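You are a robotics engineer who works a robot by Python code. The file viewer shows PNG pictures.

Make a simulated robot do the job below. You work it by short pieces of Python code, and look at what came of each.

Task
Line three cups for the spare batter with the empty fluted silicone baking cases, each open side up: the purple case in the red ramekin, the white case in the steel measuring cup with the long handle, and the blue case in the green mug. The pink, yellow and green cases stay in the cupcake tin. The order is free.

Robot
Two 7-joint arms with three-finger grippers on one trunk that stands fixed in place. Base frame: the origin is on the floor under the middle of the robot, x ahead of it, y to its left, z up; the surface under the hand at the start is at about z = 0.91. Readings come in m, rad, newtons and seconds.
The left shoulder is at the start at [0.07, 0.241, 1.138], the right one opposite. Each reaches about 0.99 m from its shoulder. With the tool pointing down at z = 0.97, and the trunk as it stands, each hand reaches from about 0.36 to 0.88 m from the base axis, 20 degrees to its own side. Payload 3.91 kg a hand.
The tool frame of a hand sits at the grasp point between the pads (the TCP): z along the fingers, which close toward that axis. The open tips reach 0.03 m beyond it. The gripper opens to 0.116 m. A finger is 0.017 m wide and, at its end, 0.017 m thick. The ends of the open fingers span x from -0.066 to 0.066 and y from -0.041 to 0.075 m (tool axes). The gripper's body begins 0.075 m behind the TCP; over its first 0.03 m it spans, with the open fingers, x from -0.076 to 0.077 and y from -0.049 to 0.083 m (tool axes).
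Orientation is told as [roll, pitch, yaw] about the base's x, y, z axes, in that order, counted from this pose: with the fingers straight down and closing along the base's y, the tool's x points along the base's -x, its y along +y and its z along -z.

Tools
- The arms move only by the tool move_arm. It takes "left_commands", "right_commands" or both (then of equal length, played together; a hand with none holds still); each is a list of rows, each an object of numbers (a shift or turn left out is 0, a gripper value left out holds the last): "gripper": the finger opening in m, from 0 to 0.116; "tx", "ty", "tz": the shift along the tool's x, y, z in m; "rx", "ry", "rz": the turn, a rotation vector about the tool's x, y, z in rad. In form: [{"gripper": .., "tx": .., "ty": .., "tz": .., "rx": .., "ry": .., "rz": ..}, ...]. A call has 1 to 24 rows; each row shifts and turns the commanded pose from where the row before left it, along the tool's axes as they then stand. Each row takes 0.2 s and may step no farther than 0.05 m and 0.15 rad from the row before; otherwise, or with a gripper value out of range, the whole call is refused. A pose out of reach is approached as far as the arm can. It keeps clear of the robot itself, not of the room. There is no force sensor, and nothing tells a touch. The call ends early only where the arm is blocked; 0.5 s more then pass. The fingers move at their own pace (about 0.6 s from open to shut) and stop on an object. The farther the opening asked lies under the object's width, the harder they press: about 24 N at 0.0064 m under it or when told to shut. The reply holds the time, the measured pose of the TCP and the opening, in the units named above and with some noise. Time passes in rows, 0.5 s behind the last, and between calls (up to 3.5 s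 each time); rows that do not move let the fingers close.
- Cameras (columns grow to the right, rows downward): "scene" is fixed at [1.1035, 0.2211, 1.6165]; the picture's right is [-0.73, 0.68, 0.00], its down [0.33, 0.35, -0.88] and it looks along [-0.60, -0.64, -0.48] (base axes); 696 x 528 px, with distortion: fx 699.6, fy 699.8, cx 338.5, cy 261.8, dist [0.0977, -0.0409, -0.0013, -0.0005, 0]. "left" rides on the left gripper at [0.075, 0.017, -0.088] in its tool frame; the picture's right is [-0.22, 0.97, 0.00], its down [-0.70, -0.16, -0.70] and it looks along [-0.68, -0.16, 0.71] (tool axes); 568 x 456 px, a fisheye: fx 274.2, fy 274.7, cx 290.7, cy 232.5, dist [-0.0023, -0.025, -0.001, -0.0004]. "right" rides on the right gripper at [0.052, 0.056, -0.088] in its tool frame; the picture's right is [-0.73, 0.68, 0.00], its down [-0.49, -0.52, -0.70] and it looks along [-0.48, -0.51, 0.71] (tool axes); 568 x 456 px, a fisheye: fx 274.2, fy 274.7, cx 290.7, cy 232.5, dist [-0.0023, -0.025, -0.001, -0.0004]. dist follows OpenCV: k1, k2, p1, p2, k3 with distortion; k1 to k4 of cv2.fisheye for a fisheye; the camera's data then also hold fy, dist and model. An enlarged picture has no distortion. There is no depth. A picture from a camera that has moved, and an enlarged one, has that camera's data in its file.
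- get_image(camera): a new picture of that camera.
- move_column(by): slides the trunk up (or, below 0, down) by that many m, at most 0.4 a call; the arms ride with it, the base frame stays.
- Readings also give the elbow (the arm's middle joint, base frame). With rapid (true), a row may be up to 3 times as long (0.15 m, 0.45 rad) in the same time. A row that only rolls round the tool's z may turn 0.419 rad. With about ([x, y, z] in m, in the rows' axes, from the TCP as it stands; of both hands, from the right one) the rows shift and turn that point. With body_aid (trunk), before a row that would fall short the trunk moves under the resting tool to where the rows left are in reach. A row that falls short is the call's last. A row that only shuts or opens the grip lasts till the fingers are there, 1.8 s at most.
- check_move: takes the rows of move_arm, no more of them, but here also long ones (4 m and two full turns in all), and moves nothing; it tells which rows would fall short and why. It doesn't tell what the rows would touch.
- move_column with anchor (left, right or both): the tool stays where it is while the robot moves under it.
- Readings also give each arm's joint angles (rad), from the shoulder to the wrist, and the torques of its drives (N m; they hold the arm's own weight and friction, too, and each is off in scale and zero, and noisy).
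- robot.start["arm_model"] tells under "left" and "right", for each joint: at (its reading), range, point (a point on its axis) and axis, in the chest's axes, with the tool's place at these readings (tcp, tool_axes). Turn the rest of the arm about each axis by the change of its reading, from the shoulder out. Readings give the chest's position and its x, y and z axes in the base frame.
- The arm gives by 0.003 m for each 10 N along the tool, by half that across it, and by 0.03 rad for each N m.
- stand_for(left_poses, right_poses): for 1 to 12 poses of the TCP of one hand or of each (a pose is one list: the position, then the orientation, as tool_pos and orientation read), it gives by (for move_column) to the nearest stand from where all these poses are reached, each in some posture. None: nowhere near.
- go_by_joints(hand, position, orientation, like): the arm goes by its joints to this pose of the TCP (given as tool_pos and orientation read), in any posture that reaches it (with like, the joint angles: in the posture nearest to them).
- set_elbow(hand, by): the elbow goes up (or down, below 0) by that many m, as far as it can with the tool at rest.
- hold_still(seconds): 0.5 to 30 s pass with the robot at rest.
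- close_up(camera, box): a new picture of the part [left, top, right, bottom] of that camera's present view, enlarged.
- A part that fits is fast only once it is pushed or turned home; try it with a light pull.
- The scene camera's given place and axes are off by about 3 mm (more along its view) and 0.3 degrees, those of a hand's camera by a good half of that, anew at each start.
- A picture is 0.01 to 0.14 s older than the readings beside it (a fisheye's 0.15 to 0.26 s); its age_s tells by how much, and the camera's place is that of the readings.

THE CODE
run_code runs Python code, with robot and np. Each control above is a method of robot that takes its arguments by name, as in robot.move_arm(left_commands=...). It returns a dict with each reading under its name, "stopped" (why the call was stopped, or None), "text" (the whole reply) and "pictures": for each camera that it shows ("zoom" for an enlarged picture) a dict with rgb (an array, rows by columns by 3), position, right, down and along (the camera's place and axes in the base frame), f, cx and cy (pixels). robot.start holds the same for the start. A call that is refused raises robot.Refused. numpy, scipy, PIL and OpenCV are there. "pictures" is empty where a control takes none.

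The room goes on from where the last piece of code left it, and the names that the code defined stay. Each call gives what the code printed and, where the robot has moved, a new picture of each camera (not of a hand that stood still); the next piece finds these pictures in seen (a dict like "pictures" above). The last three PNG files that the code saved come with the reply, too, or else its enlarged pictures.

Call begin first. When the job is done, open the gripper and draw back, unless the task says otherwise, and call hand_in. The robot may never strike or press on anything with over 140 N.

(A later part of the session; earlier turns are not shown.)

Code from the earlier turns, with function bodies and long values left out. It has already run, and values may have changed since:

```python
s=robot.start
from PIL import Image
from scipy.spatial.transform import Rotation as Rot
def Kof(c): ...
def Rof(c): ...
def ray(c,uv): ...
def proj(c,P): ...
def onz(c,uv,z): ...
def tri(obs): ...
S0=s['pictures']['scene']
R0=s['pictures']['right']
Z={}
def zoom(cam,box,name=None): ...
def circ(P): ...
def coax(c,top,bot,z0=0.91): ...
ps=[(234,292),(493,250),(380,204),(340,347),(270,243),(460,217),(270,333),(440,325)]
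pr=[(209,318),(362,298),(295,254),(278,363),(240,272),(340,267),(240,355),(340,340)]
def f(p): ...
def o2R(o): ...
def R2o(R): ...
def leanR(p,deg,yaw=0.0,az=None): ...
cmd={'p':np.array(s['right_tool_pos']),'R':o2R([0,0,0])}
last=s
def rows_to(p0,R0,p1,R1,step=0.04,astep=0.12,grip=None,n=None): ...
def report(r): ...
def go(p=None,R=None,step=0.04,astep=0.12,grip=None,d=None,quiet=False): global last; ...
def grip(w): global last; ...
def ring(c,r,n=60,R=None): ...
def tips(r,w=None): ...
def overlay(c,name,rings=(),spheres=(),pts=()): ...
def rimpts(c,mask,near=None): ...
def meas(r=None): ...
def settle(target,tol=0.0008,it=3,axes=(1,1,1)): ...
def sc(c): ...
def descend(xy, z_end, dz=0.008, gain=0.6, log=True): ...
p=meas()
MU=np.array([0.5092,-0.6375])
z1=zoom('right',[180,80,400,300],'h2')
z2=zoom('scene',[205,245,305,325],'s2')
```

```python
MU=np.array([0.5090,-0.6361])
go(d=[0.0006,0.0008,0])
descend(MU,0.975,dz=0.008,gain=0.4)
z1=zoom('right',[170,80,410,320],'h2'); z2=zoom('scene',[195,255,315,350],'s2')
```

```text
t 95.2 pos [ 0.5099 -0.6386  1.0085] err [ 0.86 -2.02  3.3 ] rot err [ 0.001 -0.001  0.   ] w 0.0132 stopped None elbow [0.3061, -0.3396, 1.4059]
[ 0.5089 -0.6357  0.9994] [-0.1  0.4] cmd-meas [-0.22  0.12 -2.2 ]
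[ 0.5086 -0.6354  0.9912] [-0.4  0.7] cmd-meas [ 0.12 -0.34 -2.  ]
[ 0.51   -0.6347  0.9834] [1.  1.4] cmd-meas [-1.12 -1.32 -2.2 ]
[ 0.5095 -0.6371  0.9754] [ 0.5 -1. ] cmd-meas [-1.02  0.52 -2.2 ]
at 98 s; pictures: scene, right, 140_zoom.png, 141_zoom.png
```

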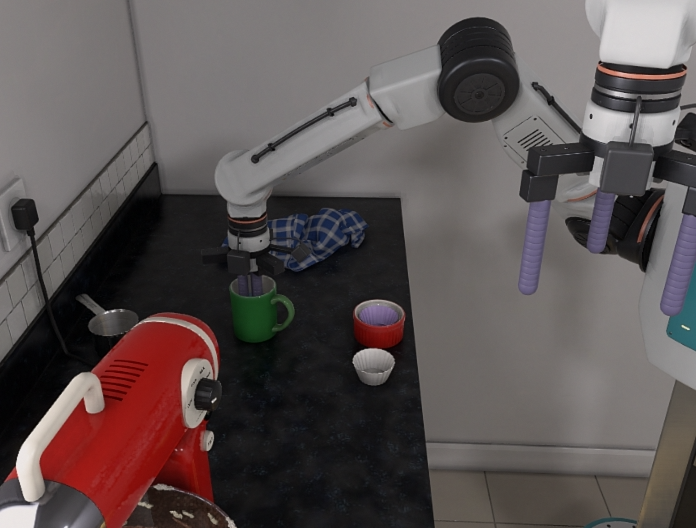

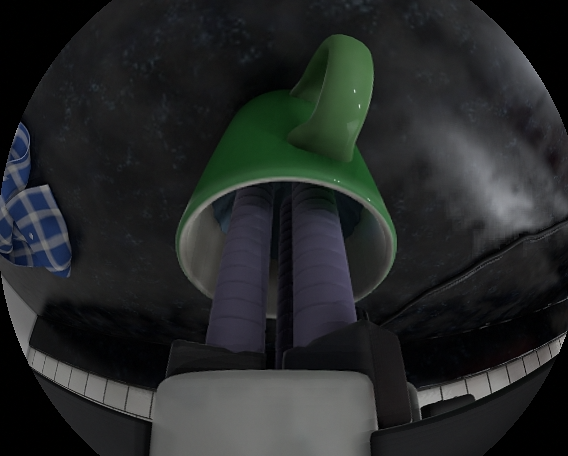

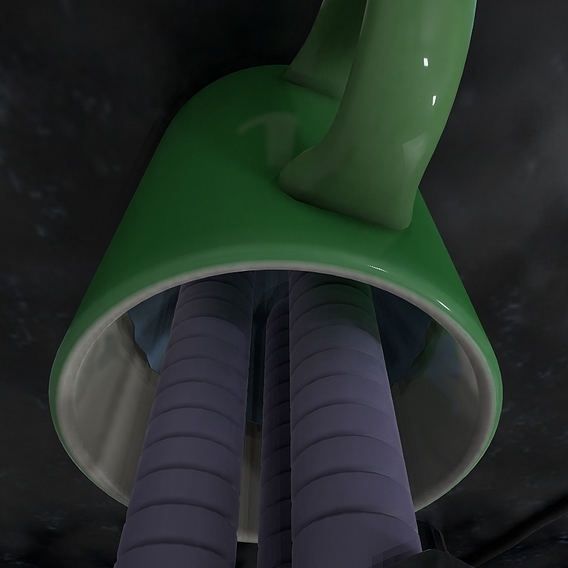

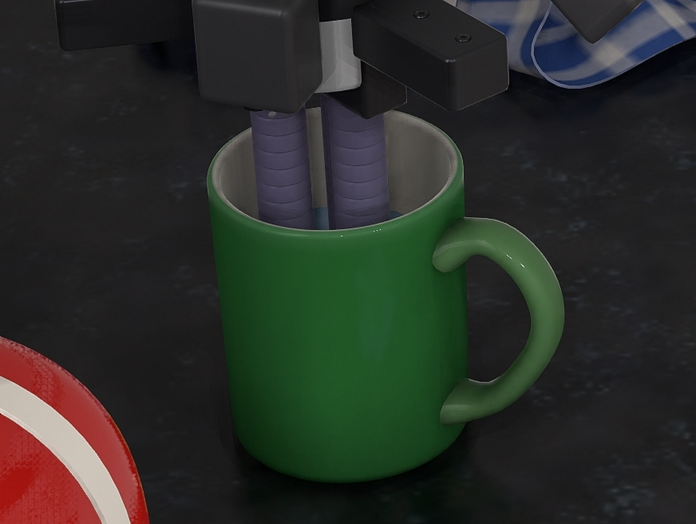

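```python
zz=sc(z2); m=meas()
for z in (1.03,1.035,1.04,1.045,1.05): print(z,proj(zz,[m[0]+0.0125+0.006,m[1]-0.0072+0.0065,z]))
descend(MU,0.9545,dz=0.006,gain=0.4)
print(last['right_joint torques'])
z2=zoom('scene',[195,255,315,350],'s2')
```

```text
1.03 [274.7225 116.987 ]
1.035 [273.6274 102.7601]
1.04 [272.5278  88.4747]
1.045 [271.4237  74.1302]
1.05 [270.315   59.7263]
[ 0.5095 -0.6359  0.9691] [0.5 0.2] cmd-meas [-1.22 -0.28 -1.9 ]
[ 0.51   -0.6358  0.9625] [1.  0.3] cmd-meas [-1.92 -0.46 -1.3 ]
[ 0.507  -0.6354  0.9573] [-2.   0.7] cmd-meas [ 0.68 -0.98 -2.1 ]
[ 0.5092 -0.6364  0.9559] [ 0.2 -0.3] cmd-meas [-0.72 -0.26 -3.5 ]
[ 0.5082 -0.637   0.953 ] [-0.8 -0.9] cmd-meas [ 0.2   0.46 -2.  ]
[16.19, -11.97, -5.39, -5.58, -0.06, -0.1, 0.04]
at 102 s; pictures: scene, right, 148_zoom.png
```

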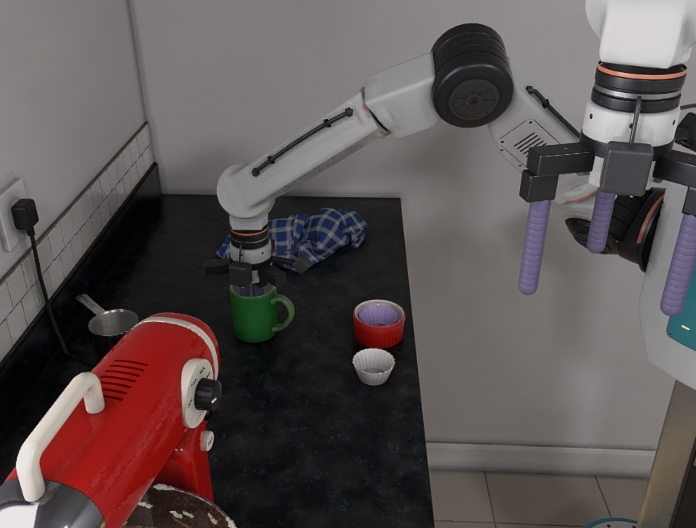

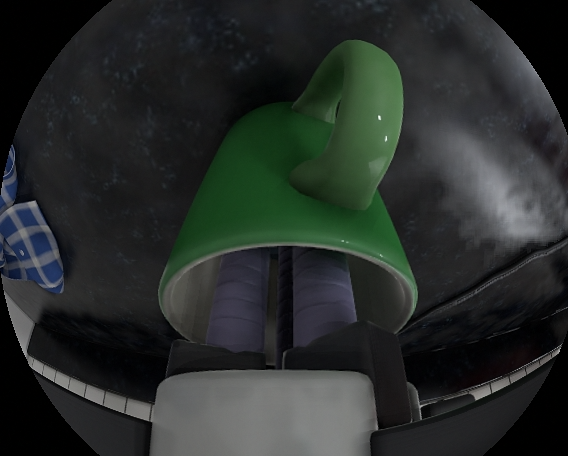

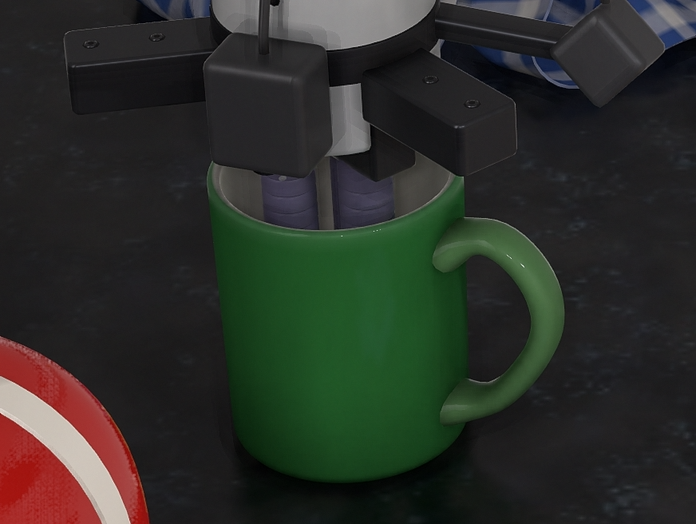

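```python
grip(0.0)
go(d=[0,0,0.02],step=0.005)
go(d=[0,0,0.08],step=0.016)
go([0.535,-0.665,1.11])
zm=zoom('right',[212,0,372,160],'m2')
```

```text
t 106.8 pos [ 0.5083 -0.6373  0.9531] err [-0.1  -0.76  2.1 ] rot err [ 0.003  0.002 -0.   ] w 0.0089 stopped None elbow [0.3235, -0.3513, 1.3844]
t 108.4 pos [ 0.5095 -0.6361  0.9742] err [1.1  0.44 3.2 ] rot err [ 0.003  0.002 -0.   ] w 0.0089 stopped None elbow [0.318, -0.3485, 1.3907]
t 110.2 pos [ 0.5091 -0.6358  1.054 ] err [0.7  0.74 3.  ] rot err [ 0.003  0.002 -0.   ] w 0.0089 stopped None elbow [0.2936, -0.3349, 1.4172]
t 111.1 pos [ 0.5349 -0.6663  1.1125] err [-0.1 -1.3  2.5] rot err [0.003 0.002 0.001] w 0.0089 stopped None elbow [0.2934, -0.3576, 1.4095]
at 111 s; pictures: scene, right, 154_zoom.png
```

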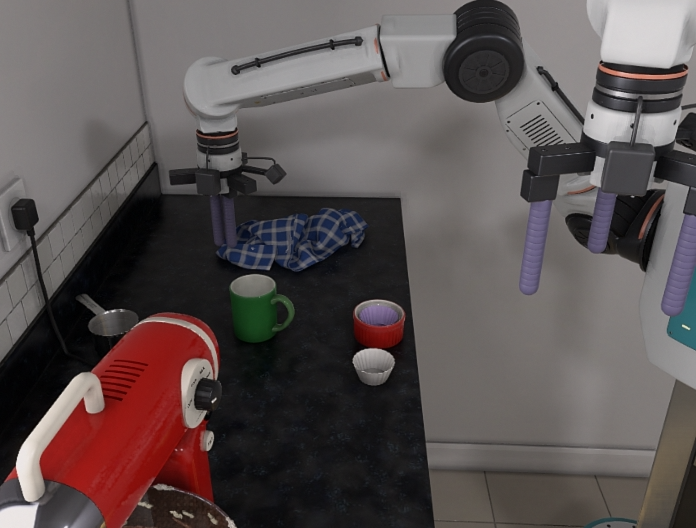

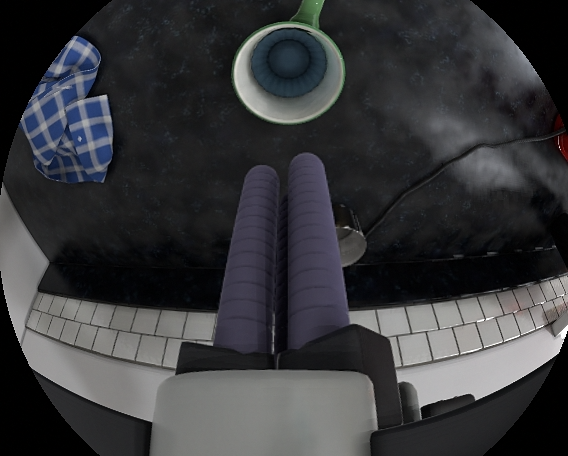

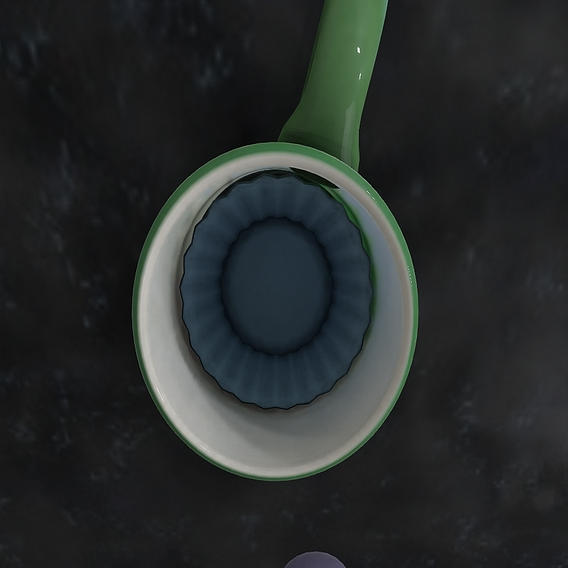

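```python
print('plug',tri([(S0,(24,213)),(R0,(366,351))]))
ST=np.array([0.709,-0.760])
AZ=np.arctan2(ST[1]+0.241,ST[0]-0.07); print(np.degrees(AZ))
YAW=AZ+np.pi-np.pi/2
def poseTip(xy,ztip,deg,yaw=YAW,az=AZ):
    R=leanR(xy,deg,yaw,az); return np.array([xy[0],xy[1],ztip])-0.0215*R[:,2],R
for d in (25,22,20,18,16,14):
    p1,R1=poseTip(ST,1.06,28); p2,R2=poseTip(ST,1.0,d); p3,R3=poseTip(ST,0.925,d)
    rows=rows_to(cmd['p'],cmd['R'],p1,R1,n=4)+rows_to(p1,R1,p2,R2,n=2)+rows_to(p2,R2,p3,R3,n=2)
    print(d,robot.check_move(right_commands=rows)['text'])
```

```text
plug (array([ 0.7888, -0.8042,  1.1671]), [np.float64(0.0002985773853381721), np.float64(0.00029857738533808984)])
-39.083730588736785
25 every row is in reach
22 every row is in reach
20 every row is in reach
18 every row is in reach
16 every row is in reach
14 right hand would fall short: row 6 (row 6: the arm is stretched; short by 0.006 m and 0.035 rad; another posture of the arm reaches the last pose; with body_aid the robot looks for a place from which the rows are in reach)
at 114 s; pictures: scene
```

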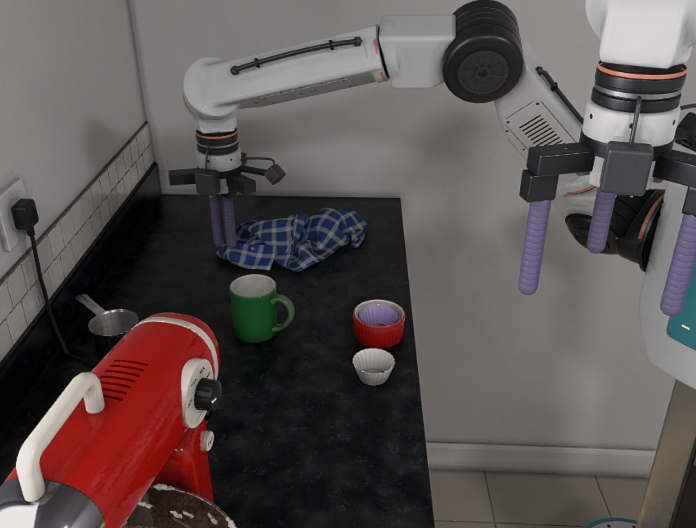

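```python
p1,R1=poseTip([0.62,-0.70],1.075,20)
go(p1,R1,step=0.02,astep=0.1)
p2,R2=poseTip([0.70,-0.752],1.02,21)
r=go(p2,R2,step=0.02)
print(r['right_joint angles'],r['chest position'])
c=r['pictures']['right'] if 'right' in r['pictures'] else robot.get_image(camera='right')['pictures']['right']
uv=proj(c,[*ST,0.95]);print(uv)
zs1=zoom('right',[uv[0]-80,uv[1]-80,uv[0]+80,uv[1]+80],'st1')
```

```text
t 118.7 pos [ 0.6151 -0.6928  1.0967] err [0.8079 2.564  1.4966] rot err [-0.0007  0.0007 -0.0007] w 0.0089 stopped None elbow [0.2878, -0.3661, 1.4095]
t 120.9 pos [ 0.6949 -0.7481  1.0416] err [ 0.8807 -0.9576  1.528 ] rot err [0.0008 0.0026 0.0043] w 0.0089 stopped None elbow [0.3455, -0.4272, 1.305]
[2.204, 0.483, -0.6, 0.78, 0.595, -1.171, -1.358] [0.0052, -0.0033, 1.1382]
[305.104  115.7474]
at 121 s; pictures: scene, right, 166_zoom.png
```

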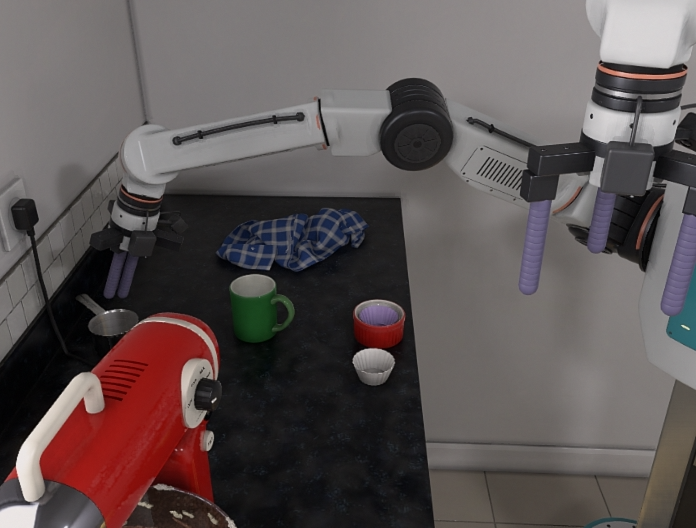

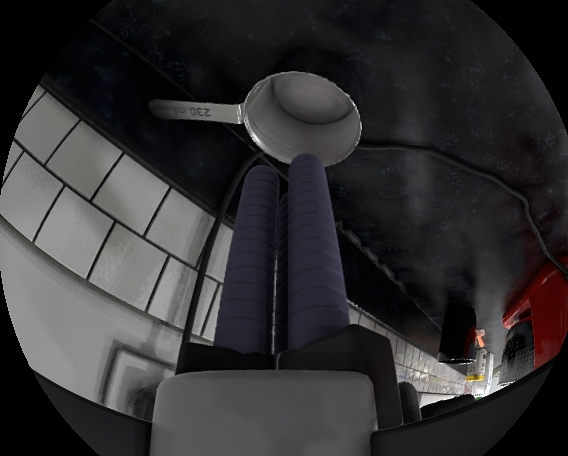

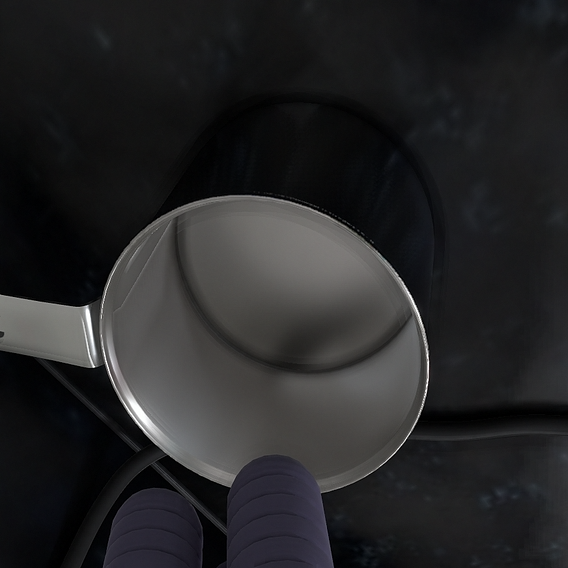

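```python
zo=zoom('right',[420,285,520,385],'other')
rim=[(100,320),(429,358),(240,195),(340,222),(400,280),(412,430),(360,479),(200,474),(135,420),(125,252),(175,210)]
fl=[(177,235),(190,290),(235,345),(300,373),(370,358),(410,318)]
for z in (0.955,0.958,0.96,0.962,0.965): print(z,circ(onz(zs1,rim,z)),circ(onz(sc(Z['steelS']),ps,z))[:2],circ(onz(Z['steelR'],pr,z))[:2])
for z in (0.911,0.914): print(z,circ(onz(zs1,fl,z)))
im=np.clip((zo['rgb']/255.)**0.55*255,0,255).astype(np.uint8);Image.fromarray(im).save('o1.png')
```

```text
0.955 (array([ 0.715 , -0.7619]), np.float64(0.04150770270430879), np.float64(0.00016356953348300074)) (array([ 0.7033, -0.7659]), np.float64(0.04085823965770097)) (array([ 0.7139, -0.7637]), np.float64(0.04041219836659401))
0.958 (array([ 0.7126, -0.7614]), np.float64(0.04067085385946723), np.float64(0.00016027176063054062)) (array([ 0.7051, -0.7614]), np.float64(0.040673917326380975)) (array([ 0.7112, -0.7621]), np.float64(0.04009803253322134))
0.96 (array([ 0.711, -0.761]), np.float64(0.04011295462956483), np.float64(0.00015807324539553994)) (array([ 0.7063, -0.7585]), np.float64(0.04055103577215322)) (array([ 0.7094, -0.761 ]), np.float64(0.039888588644302204))
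0.962 (array([ 0.7094, -0.7607]), np.float64(0.03955505539965897), np.float64(0.0001558747301605189)) (array([ 0.7075, -0.7555]), np.float64(0.04042815421795106)) (array([ 0.7077, -0.7599]), np.float64(0.03967914475537522))
0.965 (array([ 0.7071, -0.7601]), np.float64(0.03871820655482365), np.float64(0.00015257695730807482)) (array([ 0.7093, -0.7511]), np.float64(0.04024383188662682)) (array([ 0.705 , -0.7583]), np.float64(0.039364978922011525))
0.911 (array([ 0.711 , -0.7606]), np.float64(0.035110453036086675), np.float64(0.0003693728558930975))
0.914 (array([ 0.7093, -0.7602]), np.float64(0.03456412855939452), np.float64(0.0003636253529486786))
at 123 s; pictures: o1.png
```

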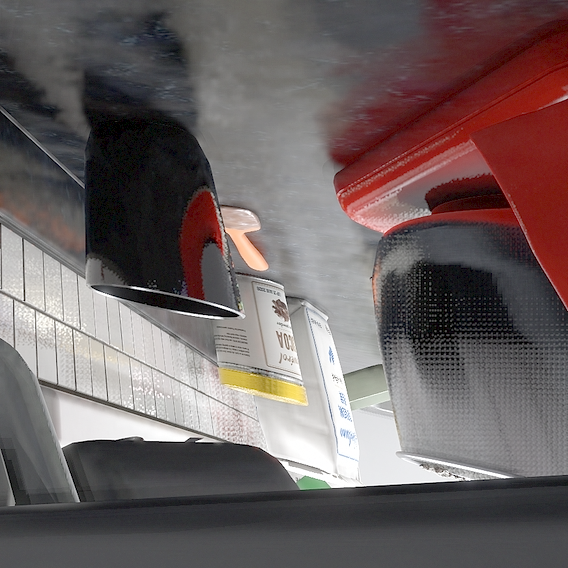

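```python
ST=np.array([0.7100,-0.7605])
AM=s['arm_model']['right']
def fk_pts(q):
    P=np.array(AM['point']+[AM['tcp']]);A=np.array(AM['axis']);T=np.array(AM['tool_axes']).T
    for i in range(7):
        R=Rot.from_rotvec(A[i]/np.linalg.norm(A[i])*(q[i]-AM['at'][i])).as_matrix()
        P[i+1:]=(P[i+1:]-P[i])@R.T+P[i];A[i+1:]=A[i+1:]@R.T;T=R@T
    return P,T
q=np.array(last['right_joint angles'])
for q4 in (0.04,0.2,0.3,0.4,0.5,0.6,0.78):
    qq=q.copy();qq[3]=q4;P,_=fk_pts(qq);print(q4,np.linalg.norm(P[5]-P[1]))
p2,R2=poseTip(ST,0.985,18)
r=go(p2,R2,step=0.01,astep=0.03)
print(r['right_joint angles'],r['chest position'])
p2,R2=poseTip(ST,0.955,18)
r=go(p2,R2,step=0.01,astep=0.03)
print(r['right_joint angles'],r['chest position'])
z2=zoom('scene',[60,250,180,360],'s2')
```

```text
0.04 0.761067676558602
0.2 0.7626166952122904
0.3 0.7611086390576084
0.4 0.7576994928332226
0.5 0.7523977950839005
0.6 0.7452168250711563
0.78 0.7276157084876383
t 127.2 pos [ 0.7053 -0.754   1.0088] err [0.4571 2.3113 3.3523] rot err [-0.0012 -0.0014  0.0043] w 0.0089 stopped None elbow [0.354, -0.4495, 1.2583]
[2.053, 0.552, -0.527, 0.574, 0.628, -1.295, -1.286] [0.0051, -0.0029, 1.1382]
t 128.4 pos [ 0.7056 -0.755   0.9781] err [0.7571 1.3113 2.6523] rot err [-0.0012 -0.0014  0.0023] w 0.0089 stopped None elbow [0.3566, -0.4476, 1.2458]
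[2.025, 0.552, -0.517, 0.611, 0.62, -1.227, -1.318] [0.0053, -0.0032, 1.1382]
at 129 s; pictures: scene, right, 171_zoom.png
```

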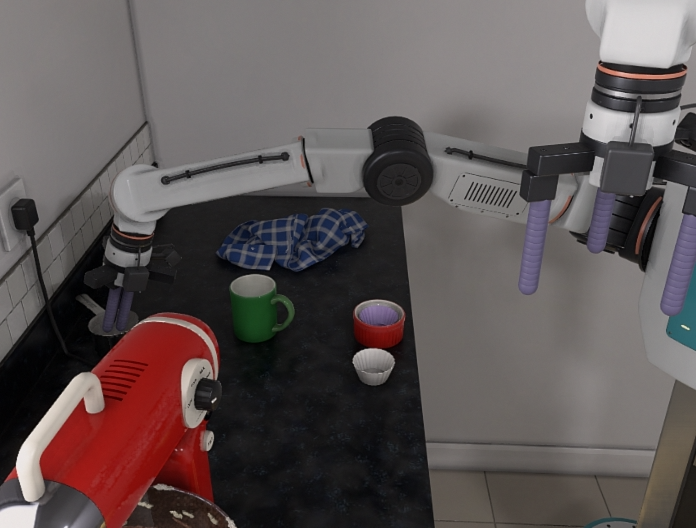

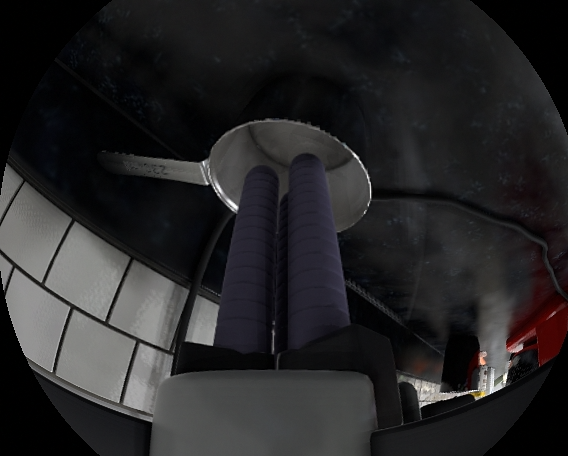

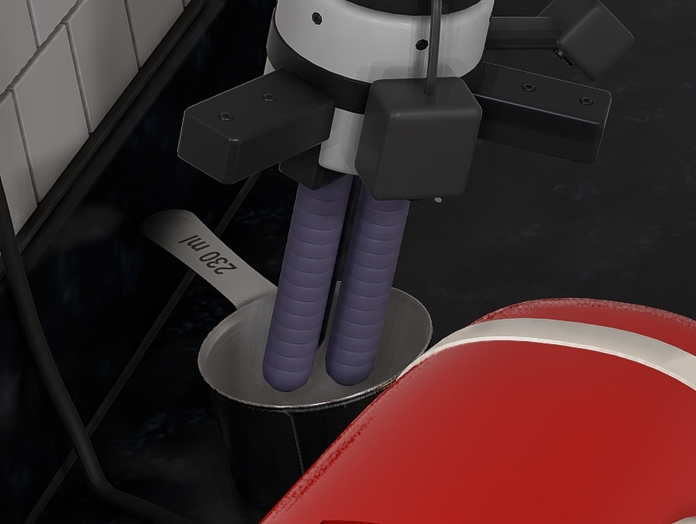

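```python
go(*poseTip([0.705,-0.756],1.0,20),step=0.012,quiet=True)
go(*poseTip([0.62,-0.69],1.08,20),step=0.025,quiet=True)
WH=np.array([0.4485,-0.4035])
go(*poseTip(WH,1.08,15),step=0.035,quiet=True)
r=go(*poseTip(WH,1.0,15),step=0.02)
print(r['right_joint angles'])
c=r['pictures']['right'] if 'right' in r['pictures'] else robot.get_image(camera='right')['pictures']['right']
uv=proj(c,[*WH,0.935]);print(uv)
zw=zoom('right',[uv[0]-80,uv[1]-80,uv[0]+80,uv[1]+80],'w1')
im=zw['rgb'].astype(int)
pp=rimpts(zw,(im[...,0]>75)&(np.abs(im[...,1]-im[...,0])<12)&(im[...,2]<im[...,0]+6))
overlay(zw,'o1.png',rings=[ring([*WH,0.9425],0.0333),ring([*WH,0.912],0.021)],spheres=tips(last))
```

```text
t 143.8 pos [ 0.4413 -0.4006  1.0224] err [-2.8806 -0.6082  1.6326] rot err [-0.0042 -0.002   0.0013] w 0.0089 stopped None elbow [0.1053, -0.6081, 1.1526]
[2.59, 1.55, 0.867, 2.33, -0.841, -2.185, 0.621]
[308.3191 119.4651]
at 144 s; pictures: scene, right, o1.png
```

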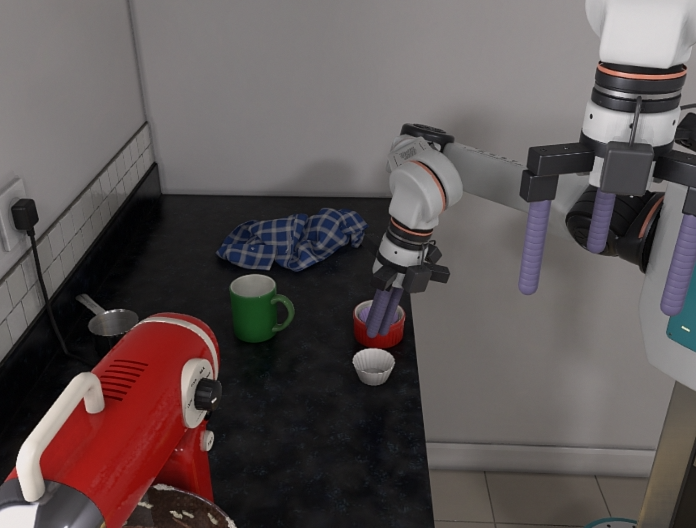

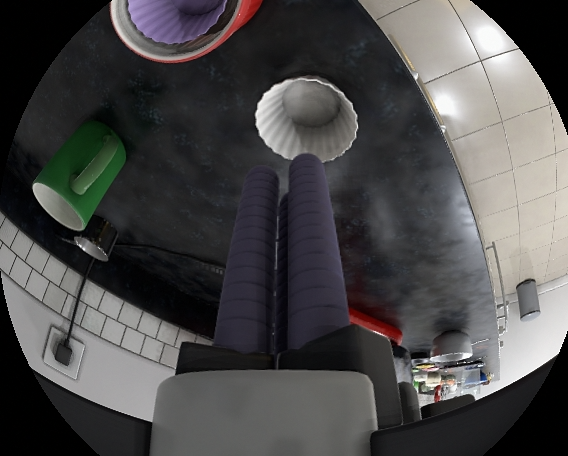

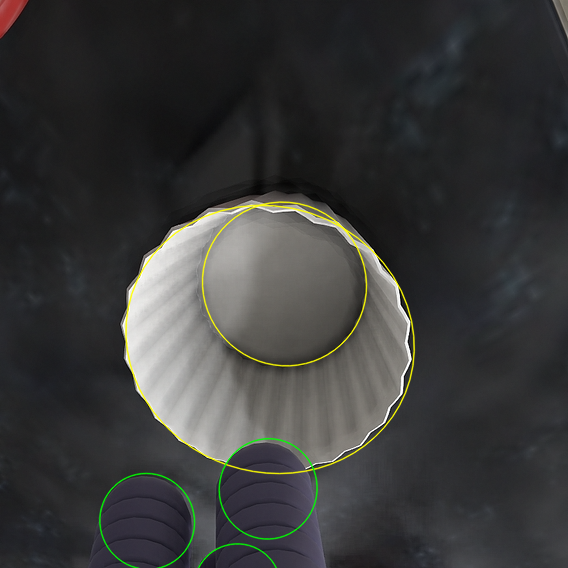

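```python
r=robot.set_elbow(hand='right',by=0.12);last=r;report(r);print(r['right_joint angles'])
WH=np.array([0.4483,-0.4040])
U=np.array([np.cos(AZ),np.sin(AZ)])
pg,Rg=poseTip(WH+0.0013*U,0.9265,15)
go(pg+[0,0,0.035],Rg,step=0.012)
descend(pg[:2],pg[2]+0.012,dz=0.012,gain=0.6)
z1=zoom('right',[200,80,390,270],'h2'); z2=zoom('scene',[325,320,425,400],'s2')
print(pg,last['right_elbow'])
overlay(z1,'o1.png',rings=[ring([*WH,0.9425],0.0333),ring([*WH,0.912],0.021)],spheres=tips(last))
overlay(sc(z2),'o2.png',rings=[ring([*WH,0.9425],0.0333),ring([*WH,0.912],0.021)],spheres=tips(last))
```

```text
t 147.6 pos [ 0.4426 -0.4004  1.0231] err [-1.5806 -0.4082  2.3326] rot err [-0.0042 -0.002   0.0013] w 0.0089 stopped None elbow [0.1038, -0.608, 1.1573]
[2.581, 1.555, 0.859, 2.335, -0.866, -2.168, 0.613]
t 148.9 pos [ 0.444  -0.403   0.9836] err [-0.9897 -1.6886  1.3326] rot err [-0.0058 -0.0007  0.0014] w 0.0089 stopped None elbow [0.0996, -0.6126, 1.1431]
[ 0.4462 -0.401   0.9716] [1.2103 0.3114] cmd-meas [-0.6165  0.7018 -1.3326]
[ 0.4444 -0.4007  0.9602] [-0.5897  0.6114] cmd-meas [ 0.4573  0.215  -1.9326]
[ 0.4455 -0.4     0.9586] [0.5103 1.3114] cmd-meas [-0.2888 -0.8518 -1.2652]
[ 0.445  -0.4013  0.9473] [0.0976, -0.6099, 1.1373]
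at 152 s; pictures: scene, right, o1.png, o2.png
```

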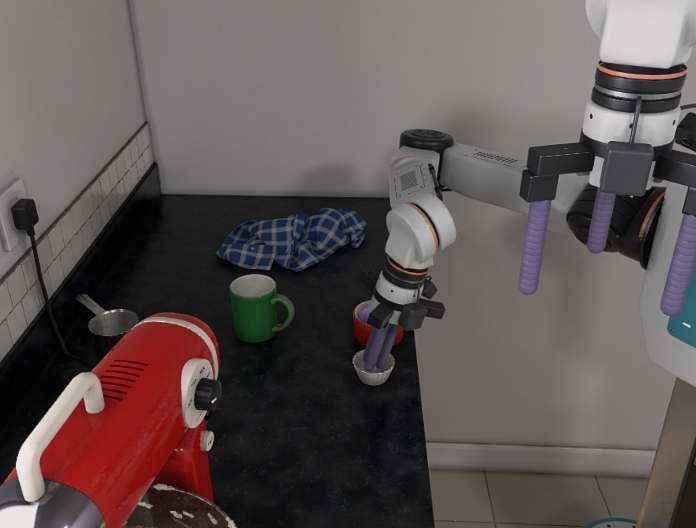

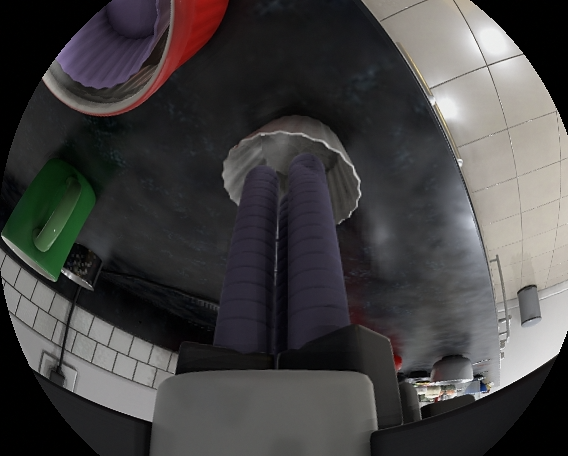

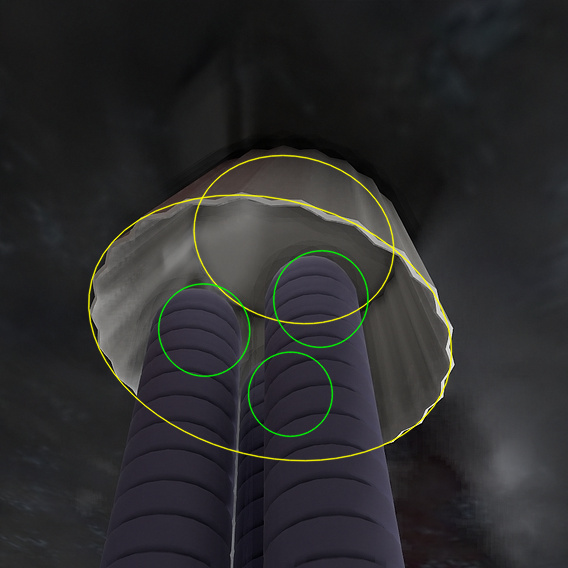

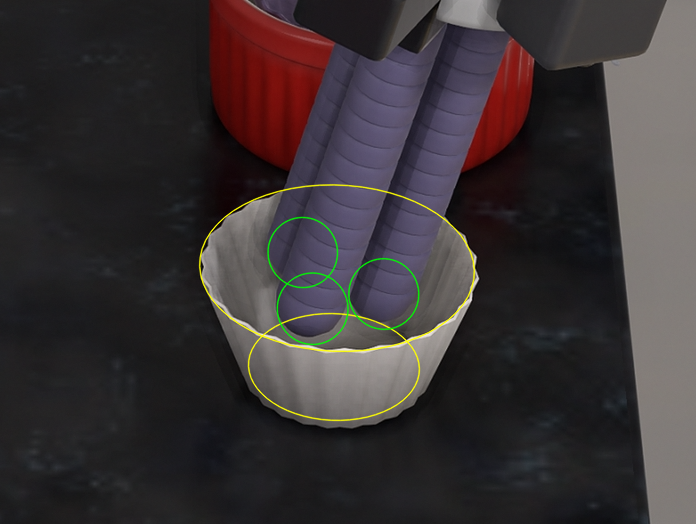

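```python
descend(pg[:2],pg[2],dz=0.006,gain=0.5)
grip(0.016)
z1=zoom('right',[200,80,390,270],'h2'); z2=zoom('scene',[325,320,425,400],'s2')
```

```text
[ 0.4444 -0.4018  0.9537] [-0.5897 -0.4886] cmd-meas [ 0.556   0.2925 -2.3652]
[ 0.4455 -0.4034  0.947 ] [ 0.5103 -2.0886] cmd-meas [-0.2491  2.1369 -1.6652]
t 156.4 pos [ 0.4446 -0.4022  0.9479] err [-0.6509 -0.9369  2.5652] rot err [-0.0008 -0.0009  0.0013] w 0.0144 stopped None elbow [0.0971, -0.6117, 1.137]
at 156 s; pictures: scene, right, 191_zoom.png, 192_zoom.png
```

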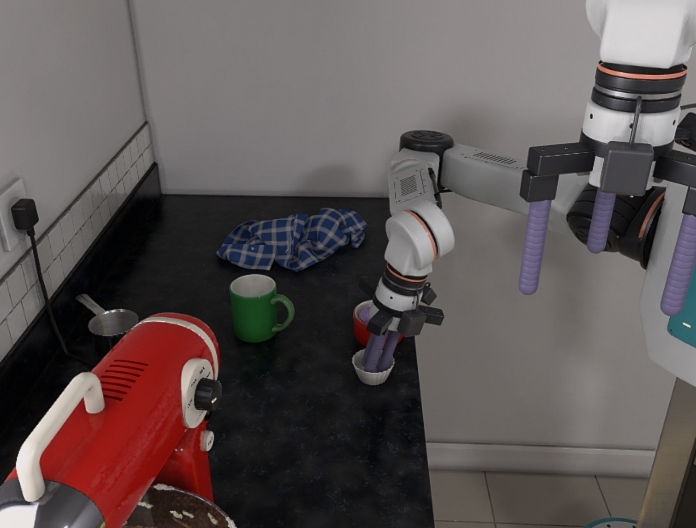

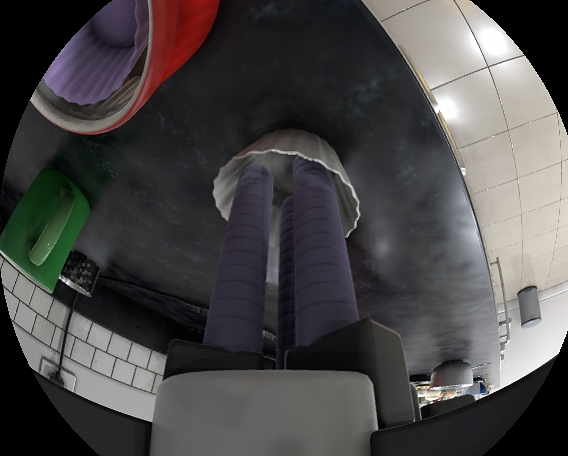

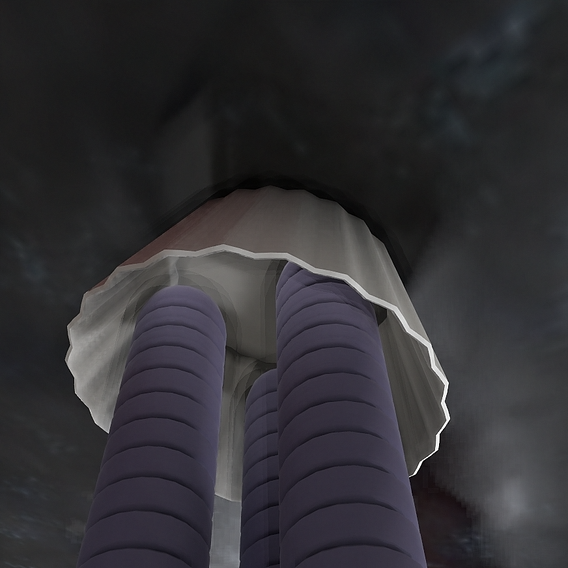

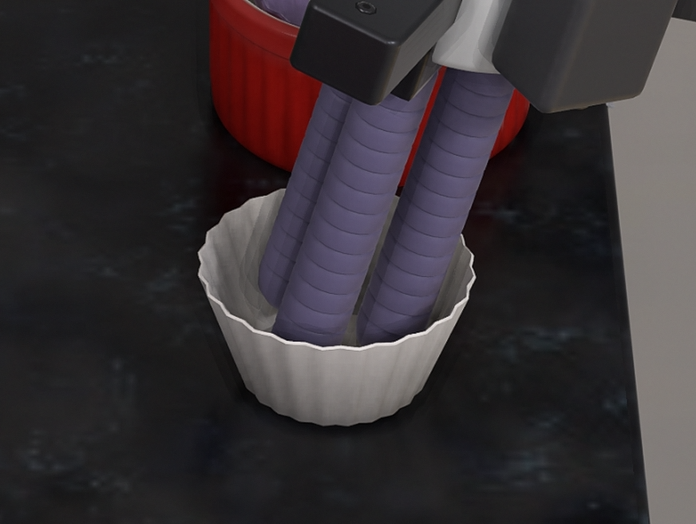

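```python
grip(0.020)
go(d=[0,0,0.02],step=0.006)
robot.hold_still(seconds=1.0)
z1=zoom('right',[200,80,390,270],'h2'); z2=zoom('scene',[325,310,425,390],'s2')
```

```text
t 161.6 pos [ 0.445  -0.4024  0.9478] err [-0.2509 -1.1369  2.4652] rot err [0.0005 0.0006 0.0013] w 0.0156 stopped None elbow [0.0971, -0.6117, 1.137]
t 162.9 pos [ 0.4457 -0.402   0.9683] err [ 0.4491 -0.7369  2.9652] rot err [0.0005 0.0006 0.0013] w 0.0156 stopped None elbow [0.0979, -0.6114, 1.1425]
at 164 s; pictures: scene, right, 197_zoom.png, 198_zoom.png
```

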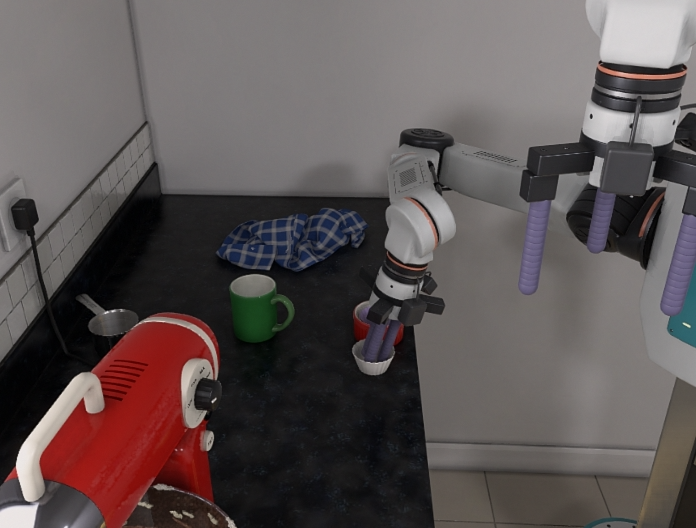

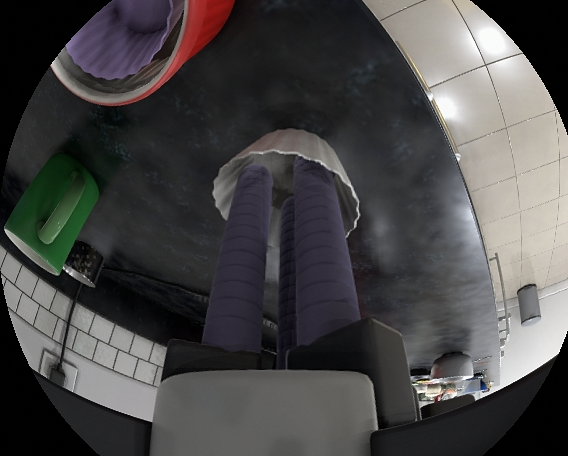

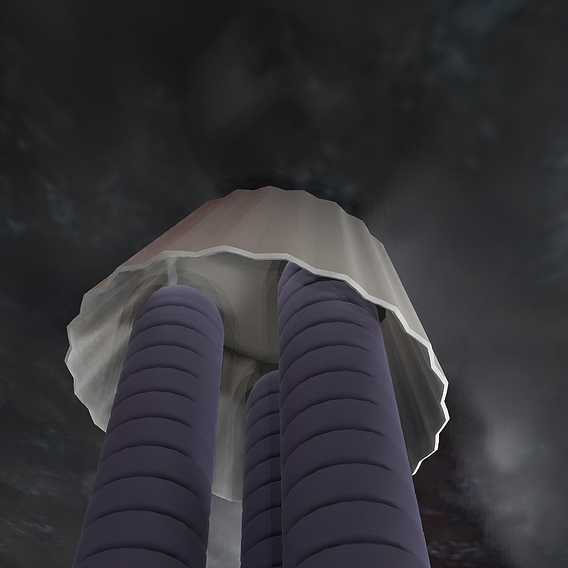

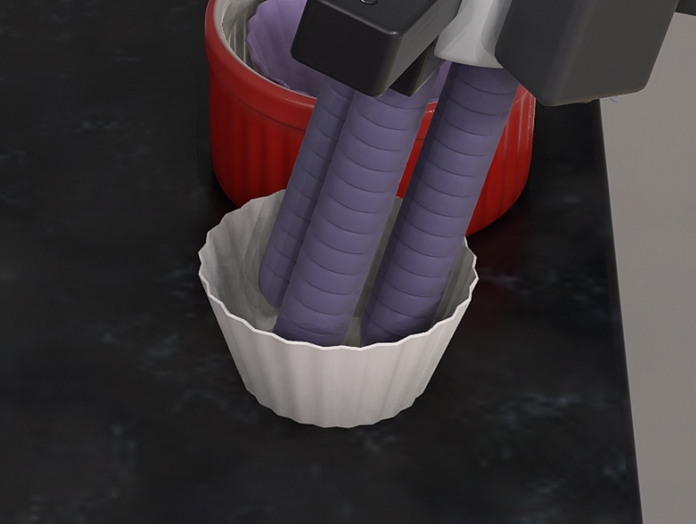

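```python
Rg=cmd['R'].copy()
OFF=Rg.T@np.array([0.0033,-0.0019,-0.0373])  # case foot centre in tool axes
def poseCase(xy,z,deg):
    R=leanR(xy,deg,YAW,AZ); return np.array([xy[0],xy[1],z])-R@OFF,R
go(*poseCase([0.449,-0.404],1.05,15),step=0.02)
way=[poseCase([0.60,-0.56],1.05,16),poseCase([0.67,-0.71],1.03,18),poseCase(ST,0.985,18),poseCase(ST,0.95,16.5),poseCase(ST,0.914,15.5)]
rows=[];a=(cmd['p'],cmd['R'])
for b in way: rows+=rows_to(*a,*b,n=3);a=b
print(robot.check_move(right_commands=rows)['text'])
r=go(*way[0],step=0.02);print(r['right_joint angles'])
```

```text
t 165.7 pos [ 0.4441 -0.4021  1.0894] err [-1.6  0.   2.1] rot err [0.0005 0.0006 0.0013] w 0.0156 stopped None elbow [0.1146, -0.6071, 1.1865]
every row is in reach
t 168.4 pos [ 0.5966 -0.5583  1.0903] err [ 0.4049 -0.61    3.0713] rot err [-0.0015  0.0029  0.0013] w 0.0156 stopped None elbow [0.1684, -0.5892, 1.2316]
[2.461, 1.278, 0.901, 1.607, -0.932, -1.939, -0.016]
at 168 s; pictures: scene, right
```

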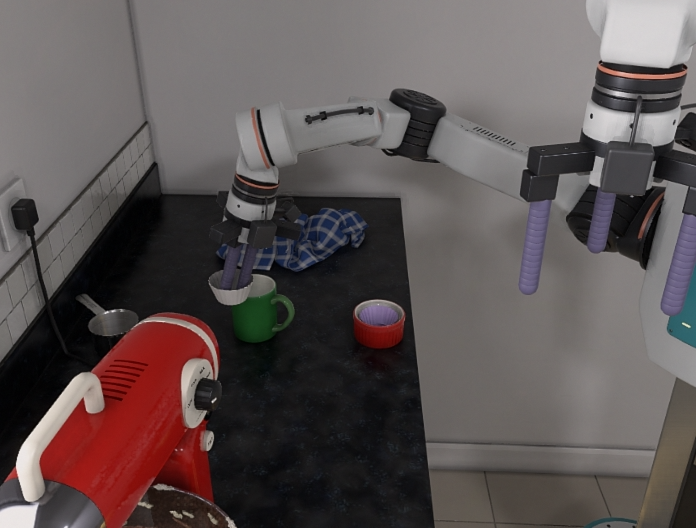

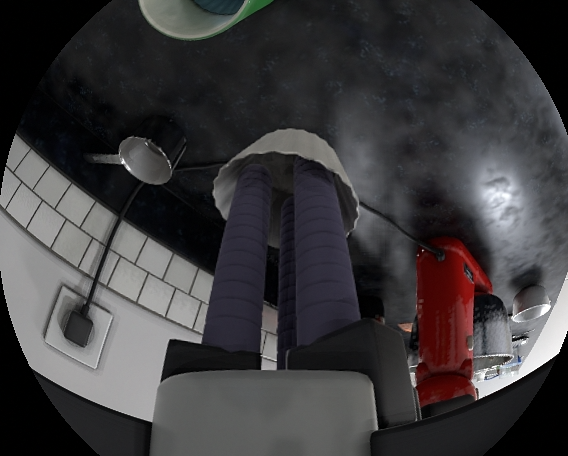

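```python
r=go(*way[1],step=0.02);print(r['right_joint angles'])
r=go(*way[2],step=0.012);print(r['right_joint angles'])
r=go(*poseCase(ST,0.962,17),step=0.008);print(r['right_joint angles'])
def casepos(): return meas()+o2R(last['right_orientation'])@OFF
print(casepos())
z1=zoom('right',[190,60,400,270],'h2'); z2=zoom('scene',[60,265,170,365],'s2')
cp=casepos();Rc=o2R(last['right_orientation'])@Rg.T
rg=[ring(cp,0.021,R=Rc),ring(cp+Rc@[0,0,0.0325],0.0333,R=Rc),ring([*ST,0.960],0.040)]
overlay(z1,'o1.png',rings=rg);overlay(sc(z2),'o2.png',rings=rg)
```

```text
t 170.9 pos [ 0.6641 -0.7077  1.0699] err [-1.0887 -0.8275  2.8479] rot err [ 0.006  -0.0021  0.0033] w 0.0156 stopped None elbow [0.2304, -0.5648, 1.2355]
[2.176, 1.124, 0.998, 1.009, -0.986, -1.693, -0.55]
t 173.5 pos [ 0.7054 -0.756   1.0247] err [0.2113 1.3725 2.6479] rot err [ 0.0052 -0.0015  0.0033] w 0.0156 stopped None elbow [0.3072, -0.5164, 1.2131]
[1.92, 0.92, 1.037, 0.529, -0.859, -1.569, -0.859]
t 174.6 pos [ 0.7063 -0.7577  1.0026] err [0.6087 0.0807 3.4539] rot err [-0.0004 -0.0052  0.0043] w 0.0156 stopped None elbow [0.3083, -0.5169, 1.2043]
[1.883, 0.92, 1.03, 0.524, -0.845, -1.538, -0.874]
[ 0.7108 -0.7604  0.9655]
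at 175 s; pictures: scene, right, o1.png, o2.png
```

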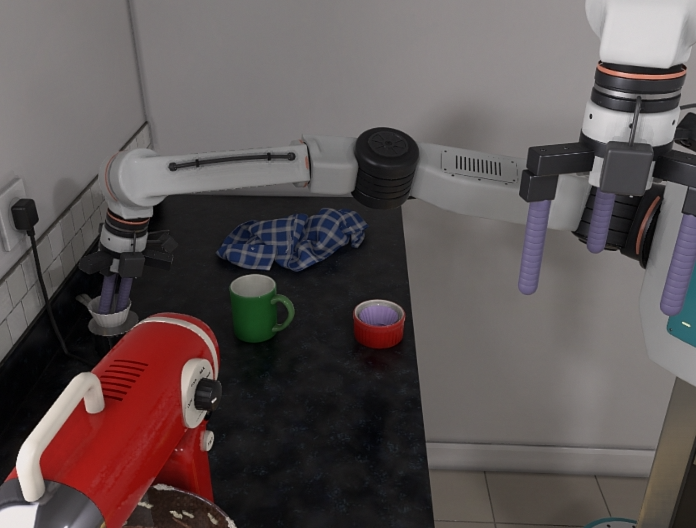

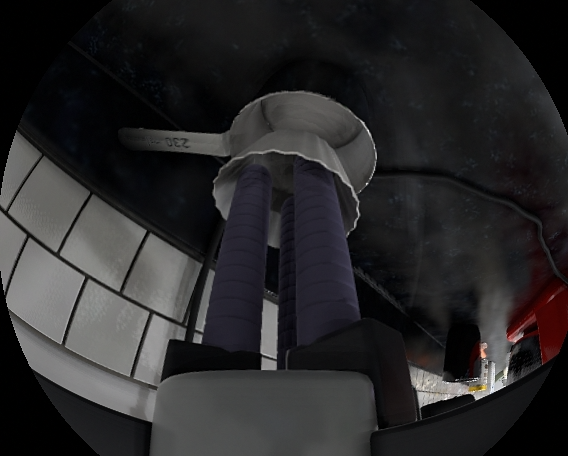

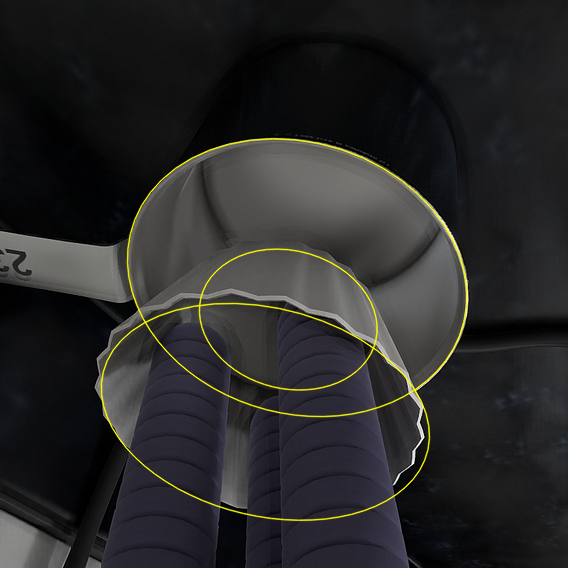

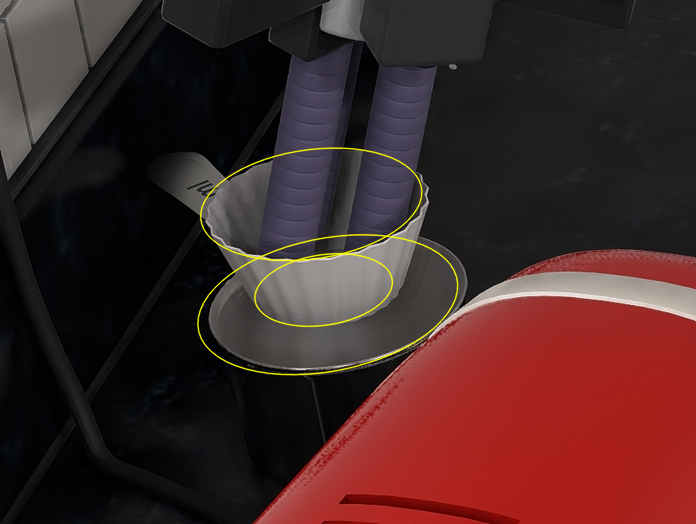

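```python
TG=ST+[-0.0005,0.0012]
def down_case(z_end,deg_end,dz=0.007,gain=0.45):
    for k in range(20):
        cp=casepos(); rem=cp[2]-z_end
        if rem<0.001: break
        deg=np.degrees(np.arccos(-cmd['R'][2,2])); st=min(dz,rem)
        dn=deg+(deg_end-deg)*st/rem
        c_cmd=cmd['p']+cmd['R']@OFF
        e=np.clip(gain*(TG-cp[:2]),-0.002,0.002)
        r=go(*poseCase(c_cmd[:2]+e,c_cmd[2]-st,dn),step=0.004,quiet=True)
        print(casepos(),(casepos()[:2]-TG)*1000,'cmd-meas',(cmd['p']-meas())*1000,round(dn,1),r['right_joint angles'][3])
        if r['stopped'] or meas()[2]-cmd['p'][2]>0.0065: print('halt');break
down_case(0.932,16)
z1=zoom('right',[190,80,400,290],'h2'); z2=zoom('scene',[60,265,170,365],'s2')
```

```text
[ 0.7094 -0.761   0.9569] [-0.121  -1.6992] cmd-meas [ 0.0051  1.035  -1.9357] 16.8 0.51
[ 0.7092 -0.7606  0.9509] [-0.321  -1.2992] cmd-meas [ 0.3713  1.3088 -2.9169] 16.6 0.527
[ 0.7106 -0.7592  0.9427] [1.1155 0.0674] cmd-meas [-1.0783  0.7073 -1.6996] 16.4 0.489
[ 0.7094 -0.7575  0.9366] [-0.0555  1.8441] cmd-meas [-0.2618 -1.2192 -2.5809] 16.1 0.517
[ 0.7107 -0.7589  0.9334] [1.2445 0.4441] cmd-meas [-1.4745 -0.6996 -3.96  ] 16.0 0.501
[ 0.7074 -0.7604  0.9325] [-2.0555 -1.0559] cmd-meas [ 1.2655  0.6005 -4.4487] 16.0 0.517
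at 180 s; pictures: scene, right, 216_zoom.png, 217_zoom.png
```

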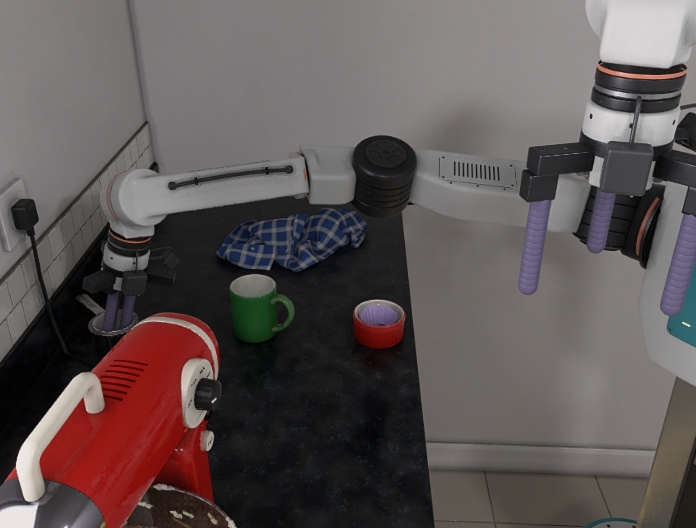

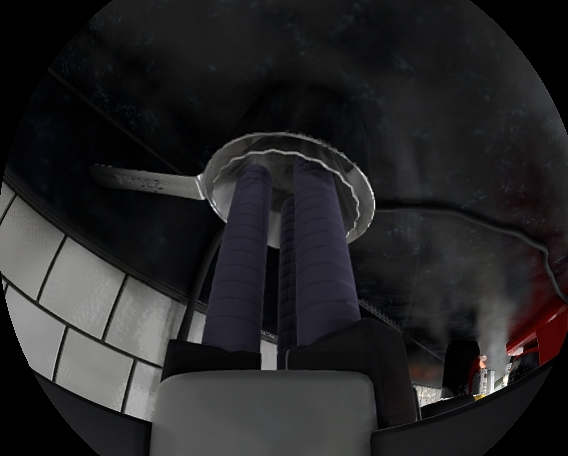

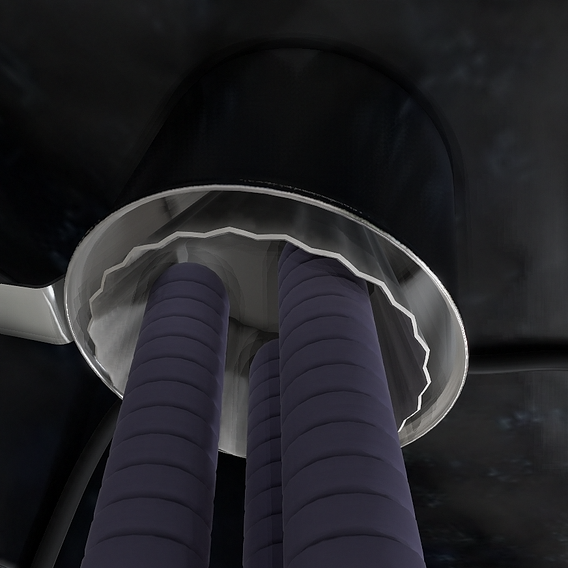

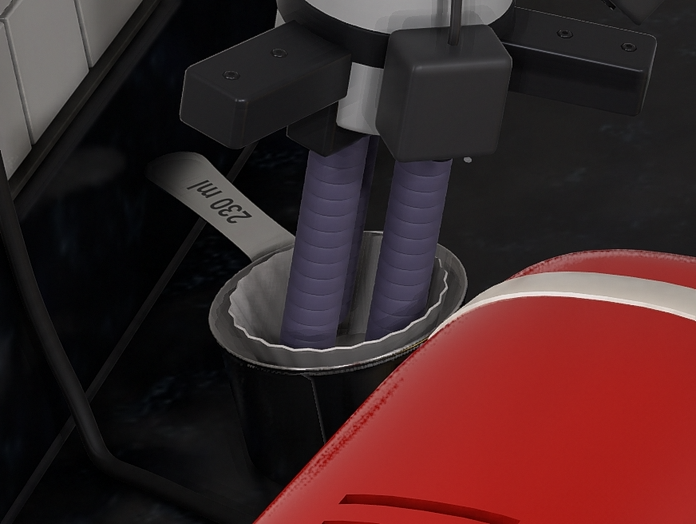

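```python
TG=ST+[-0.0005,0.0016]
down_case(0.9145,15.4,dz=0.006,gain=0.3)
print(last['right_joint torques'])
z1=zoom('right',[180,80,410,310],'h2'); z2=zoom('scene',[60,265,170,365],'s2')
```

```text
[ 0.7088 -0.7597  0.9262] [-0.6737 -0.7663] cmd-meas [ 0.4831  0.3553 -4.1335] 15.8 0.508
[ 0.7101 -0.7591  0.9193] [ 0.5677 -0.1519] cmd-meas [-0.7111  0.1009 -3.3184] 15.6 0.456
[ 0.7091 -0.7594  0.9139] [-0.3812 -0.5135] cmd-meas [ 0.1167  0.3668 -2.7373] 15.4 0.452
[19.66, -5.36, 4.3, -2.72, -0.02, 0.14, 0.02]
at 182 s; pictures: scene, right, 222_zoom.png, 223_zoom.png
```

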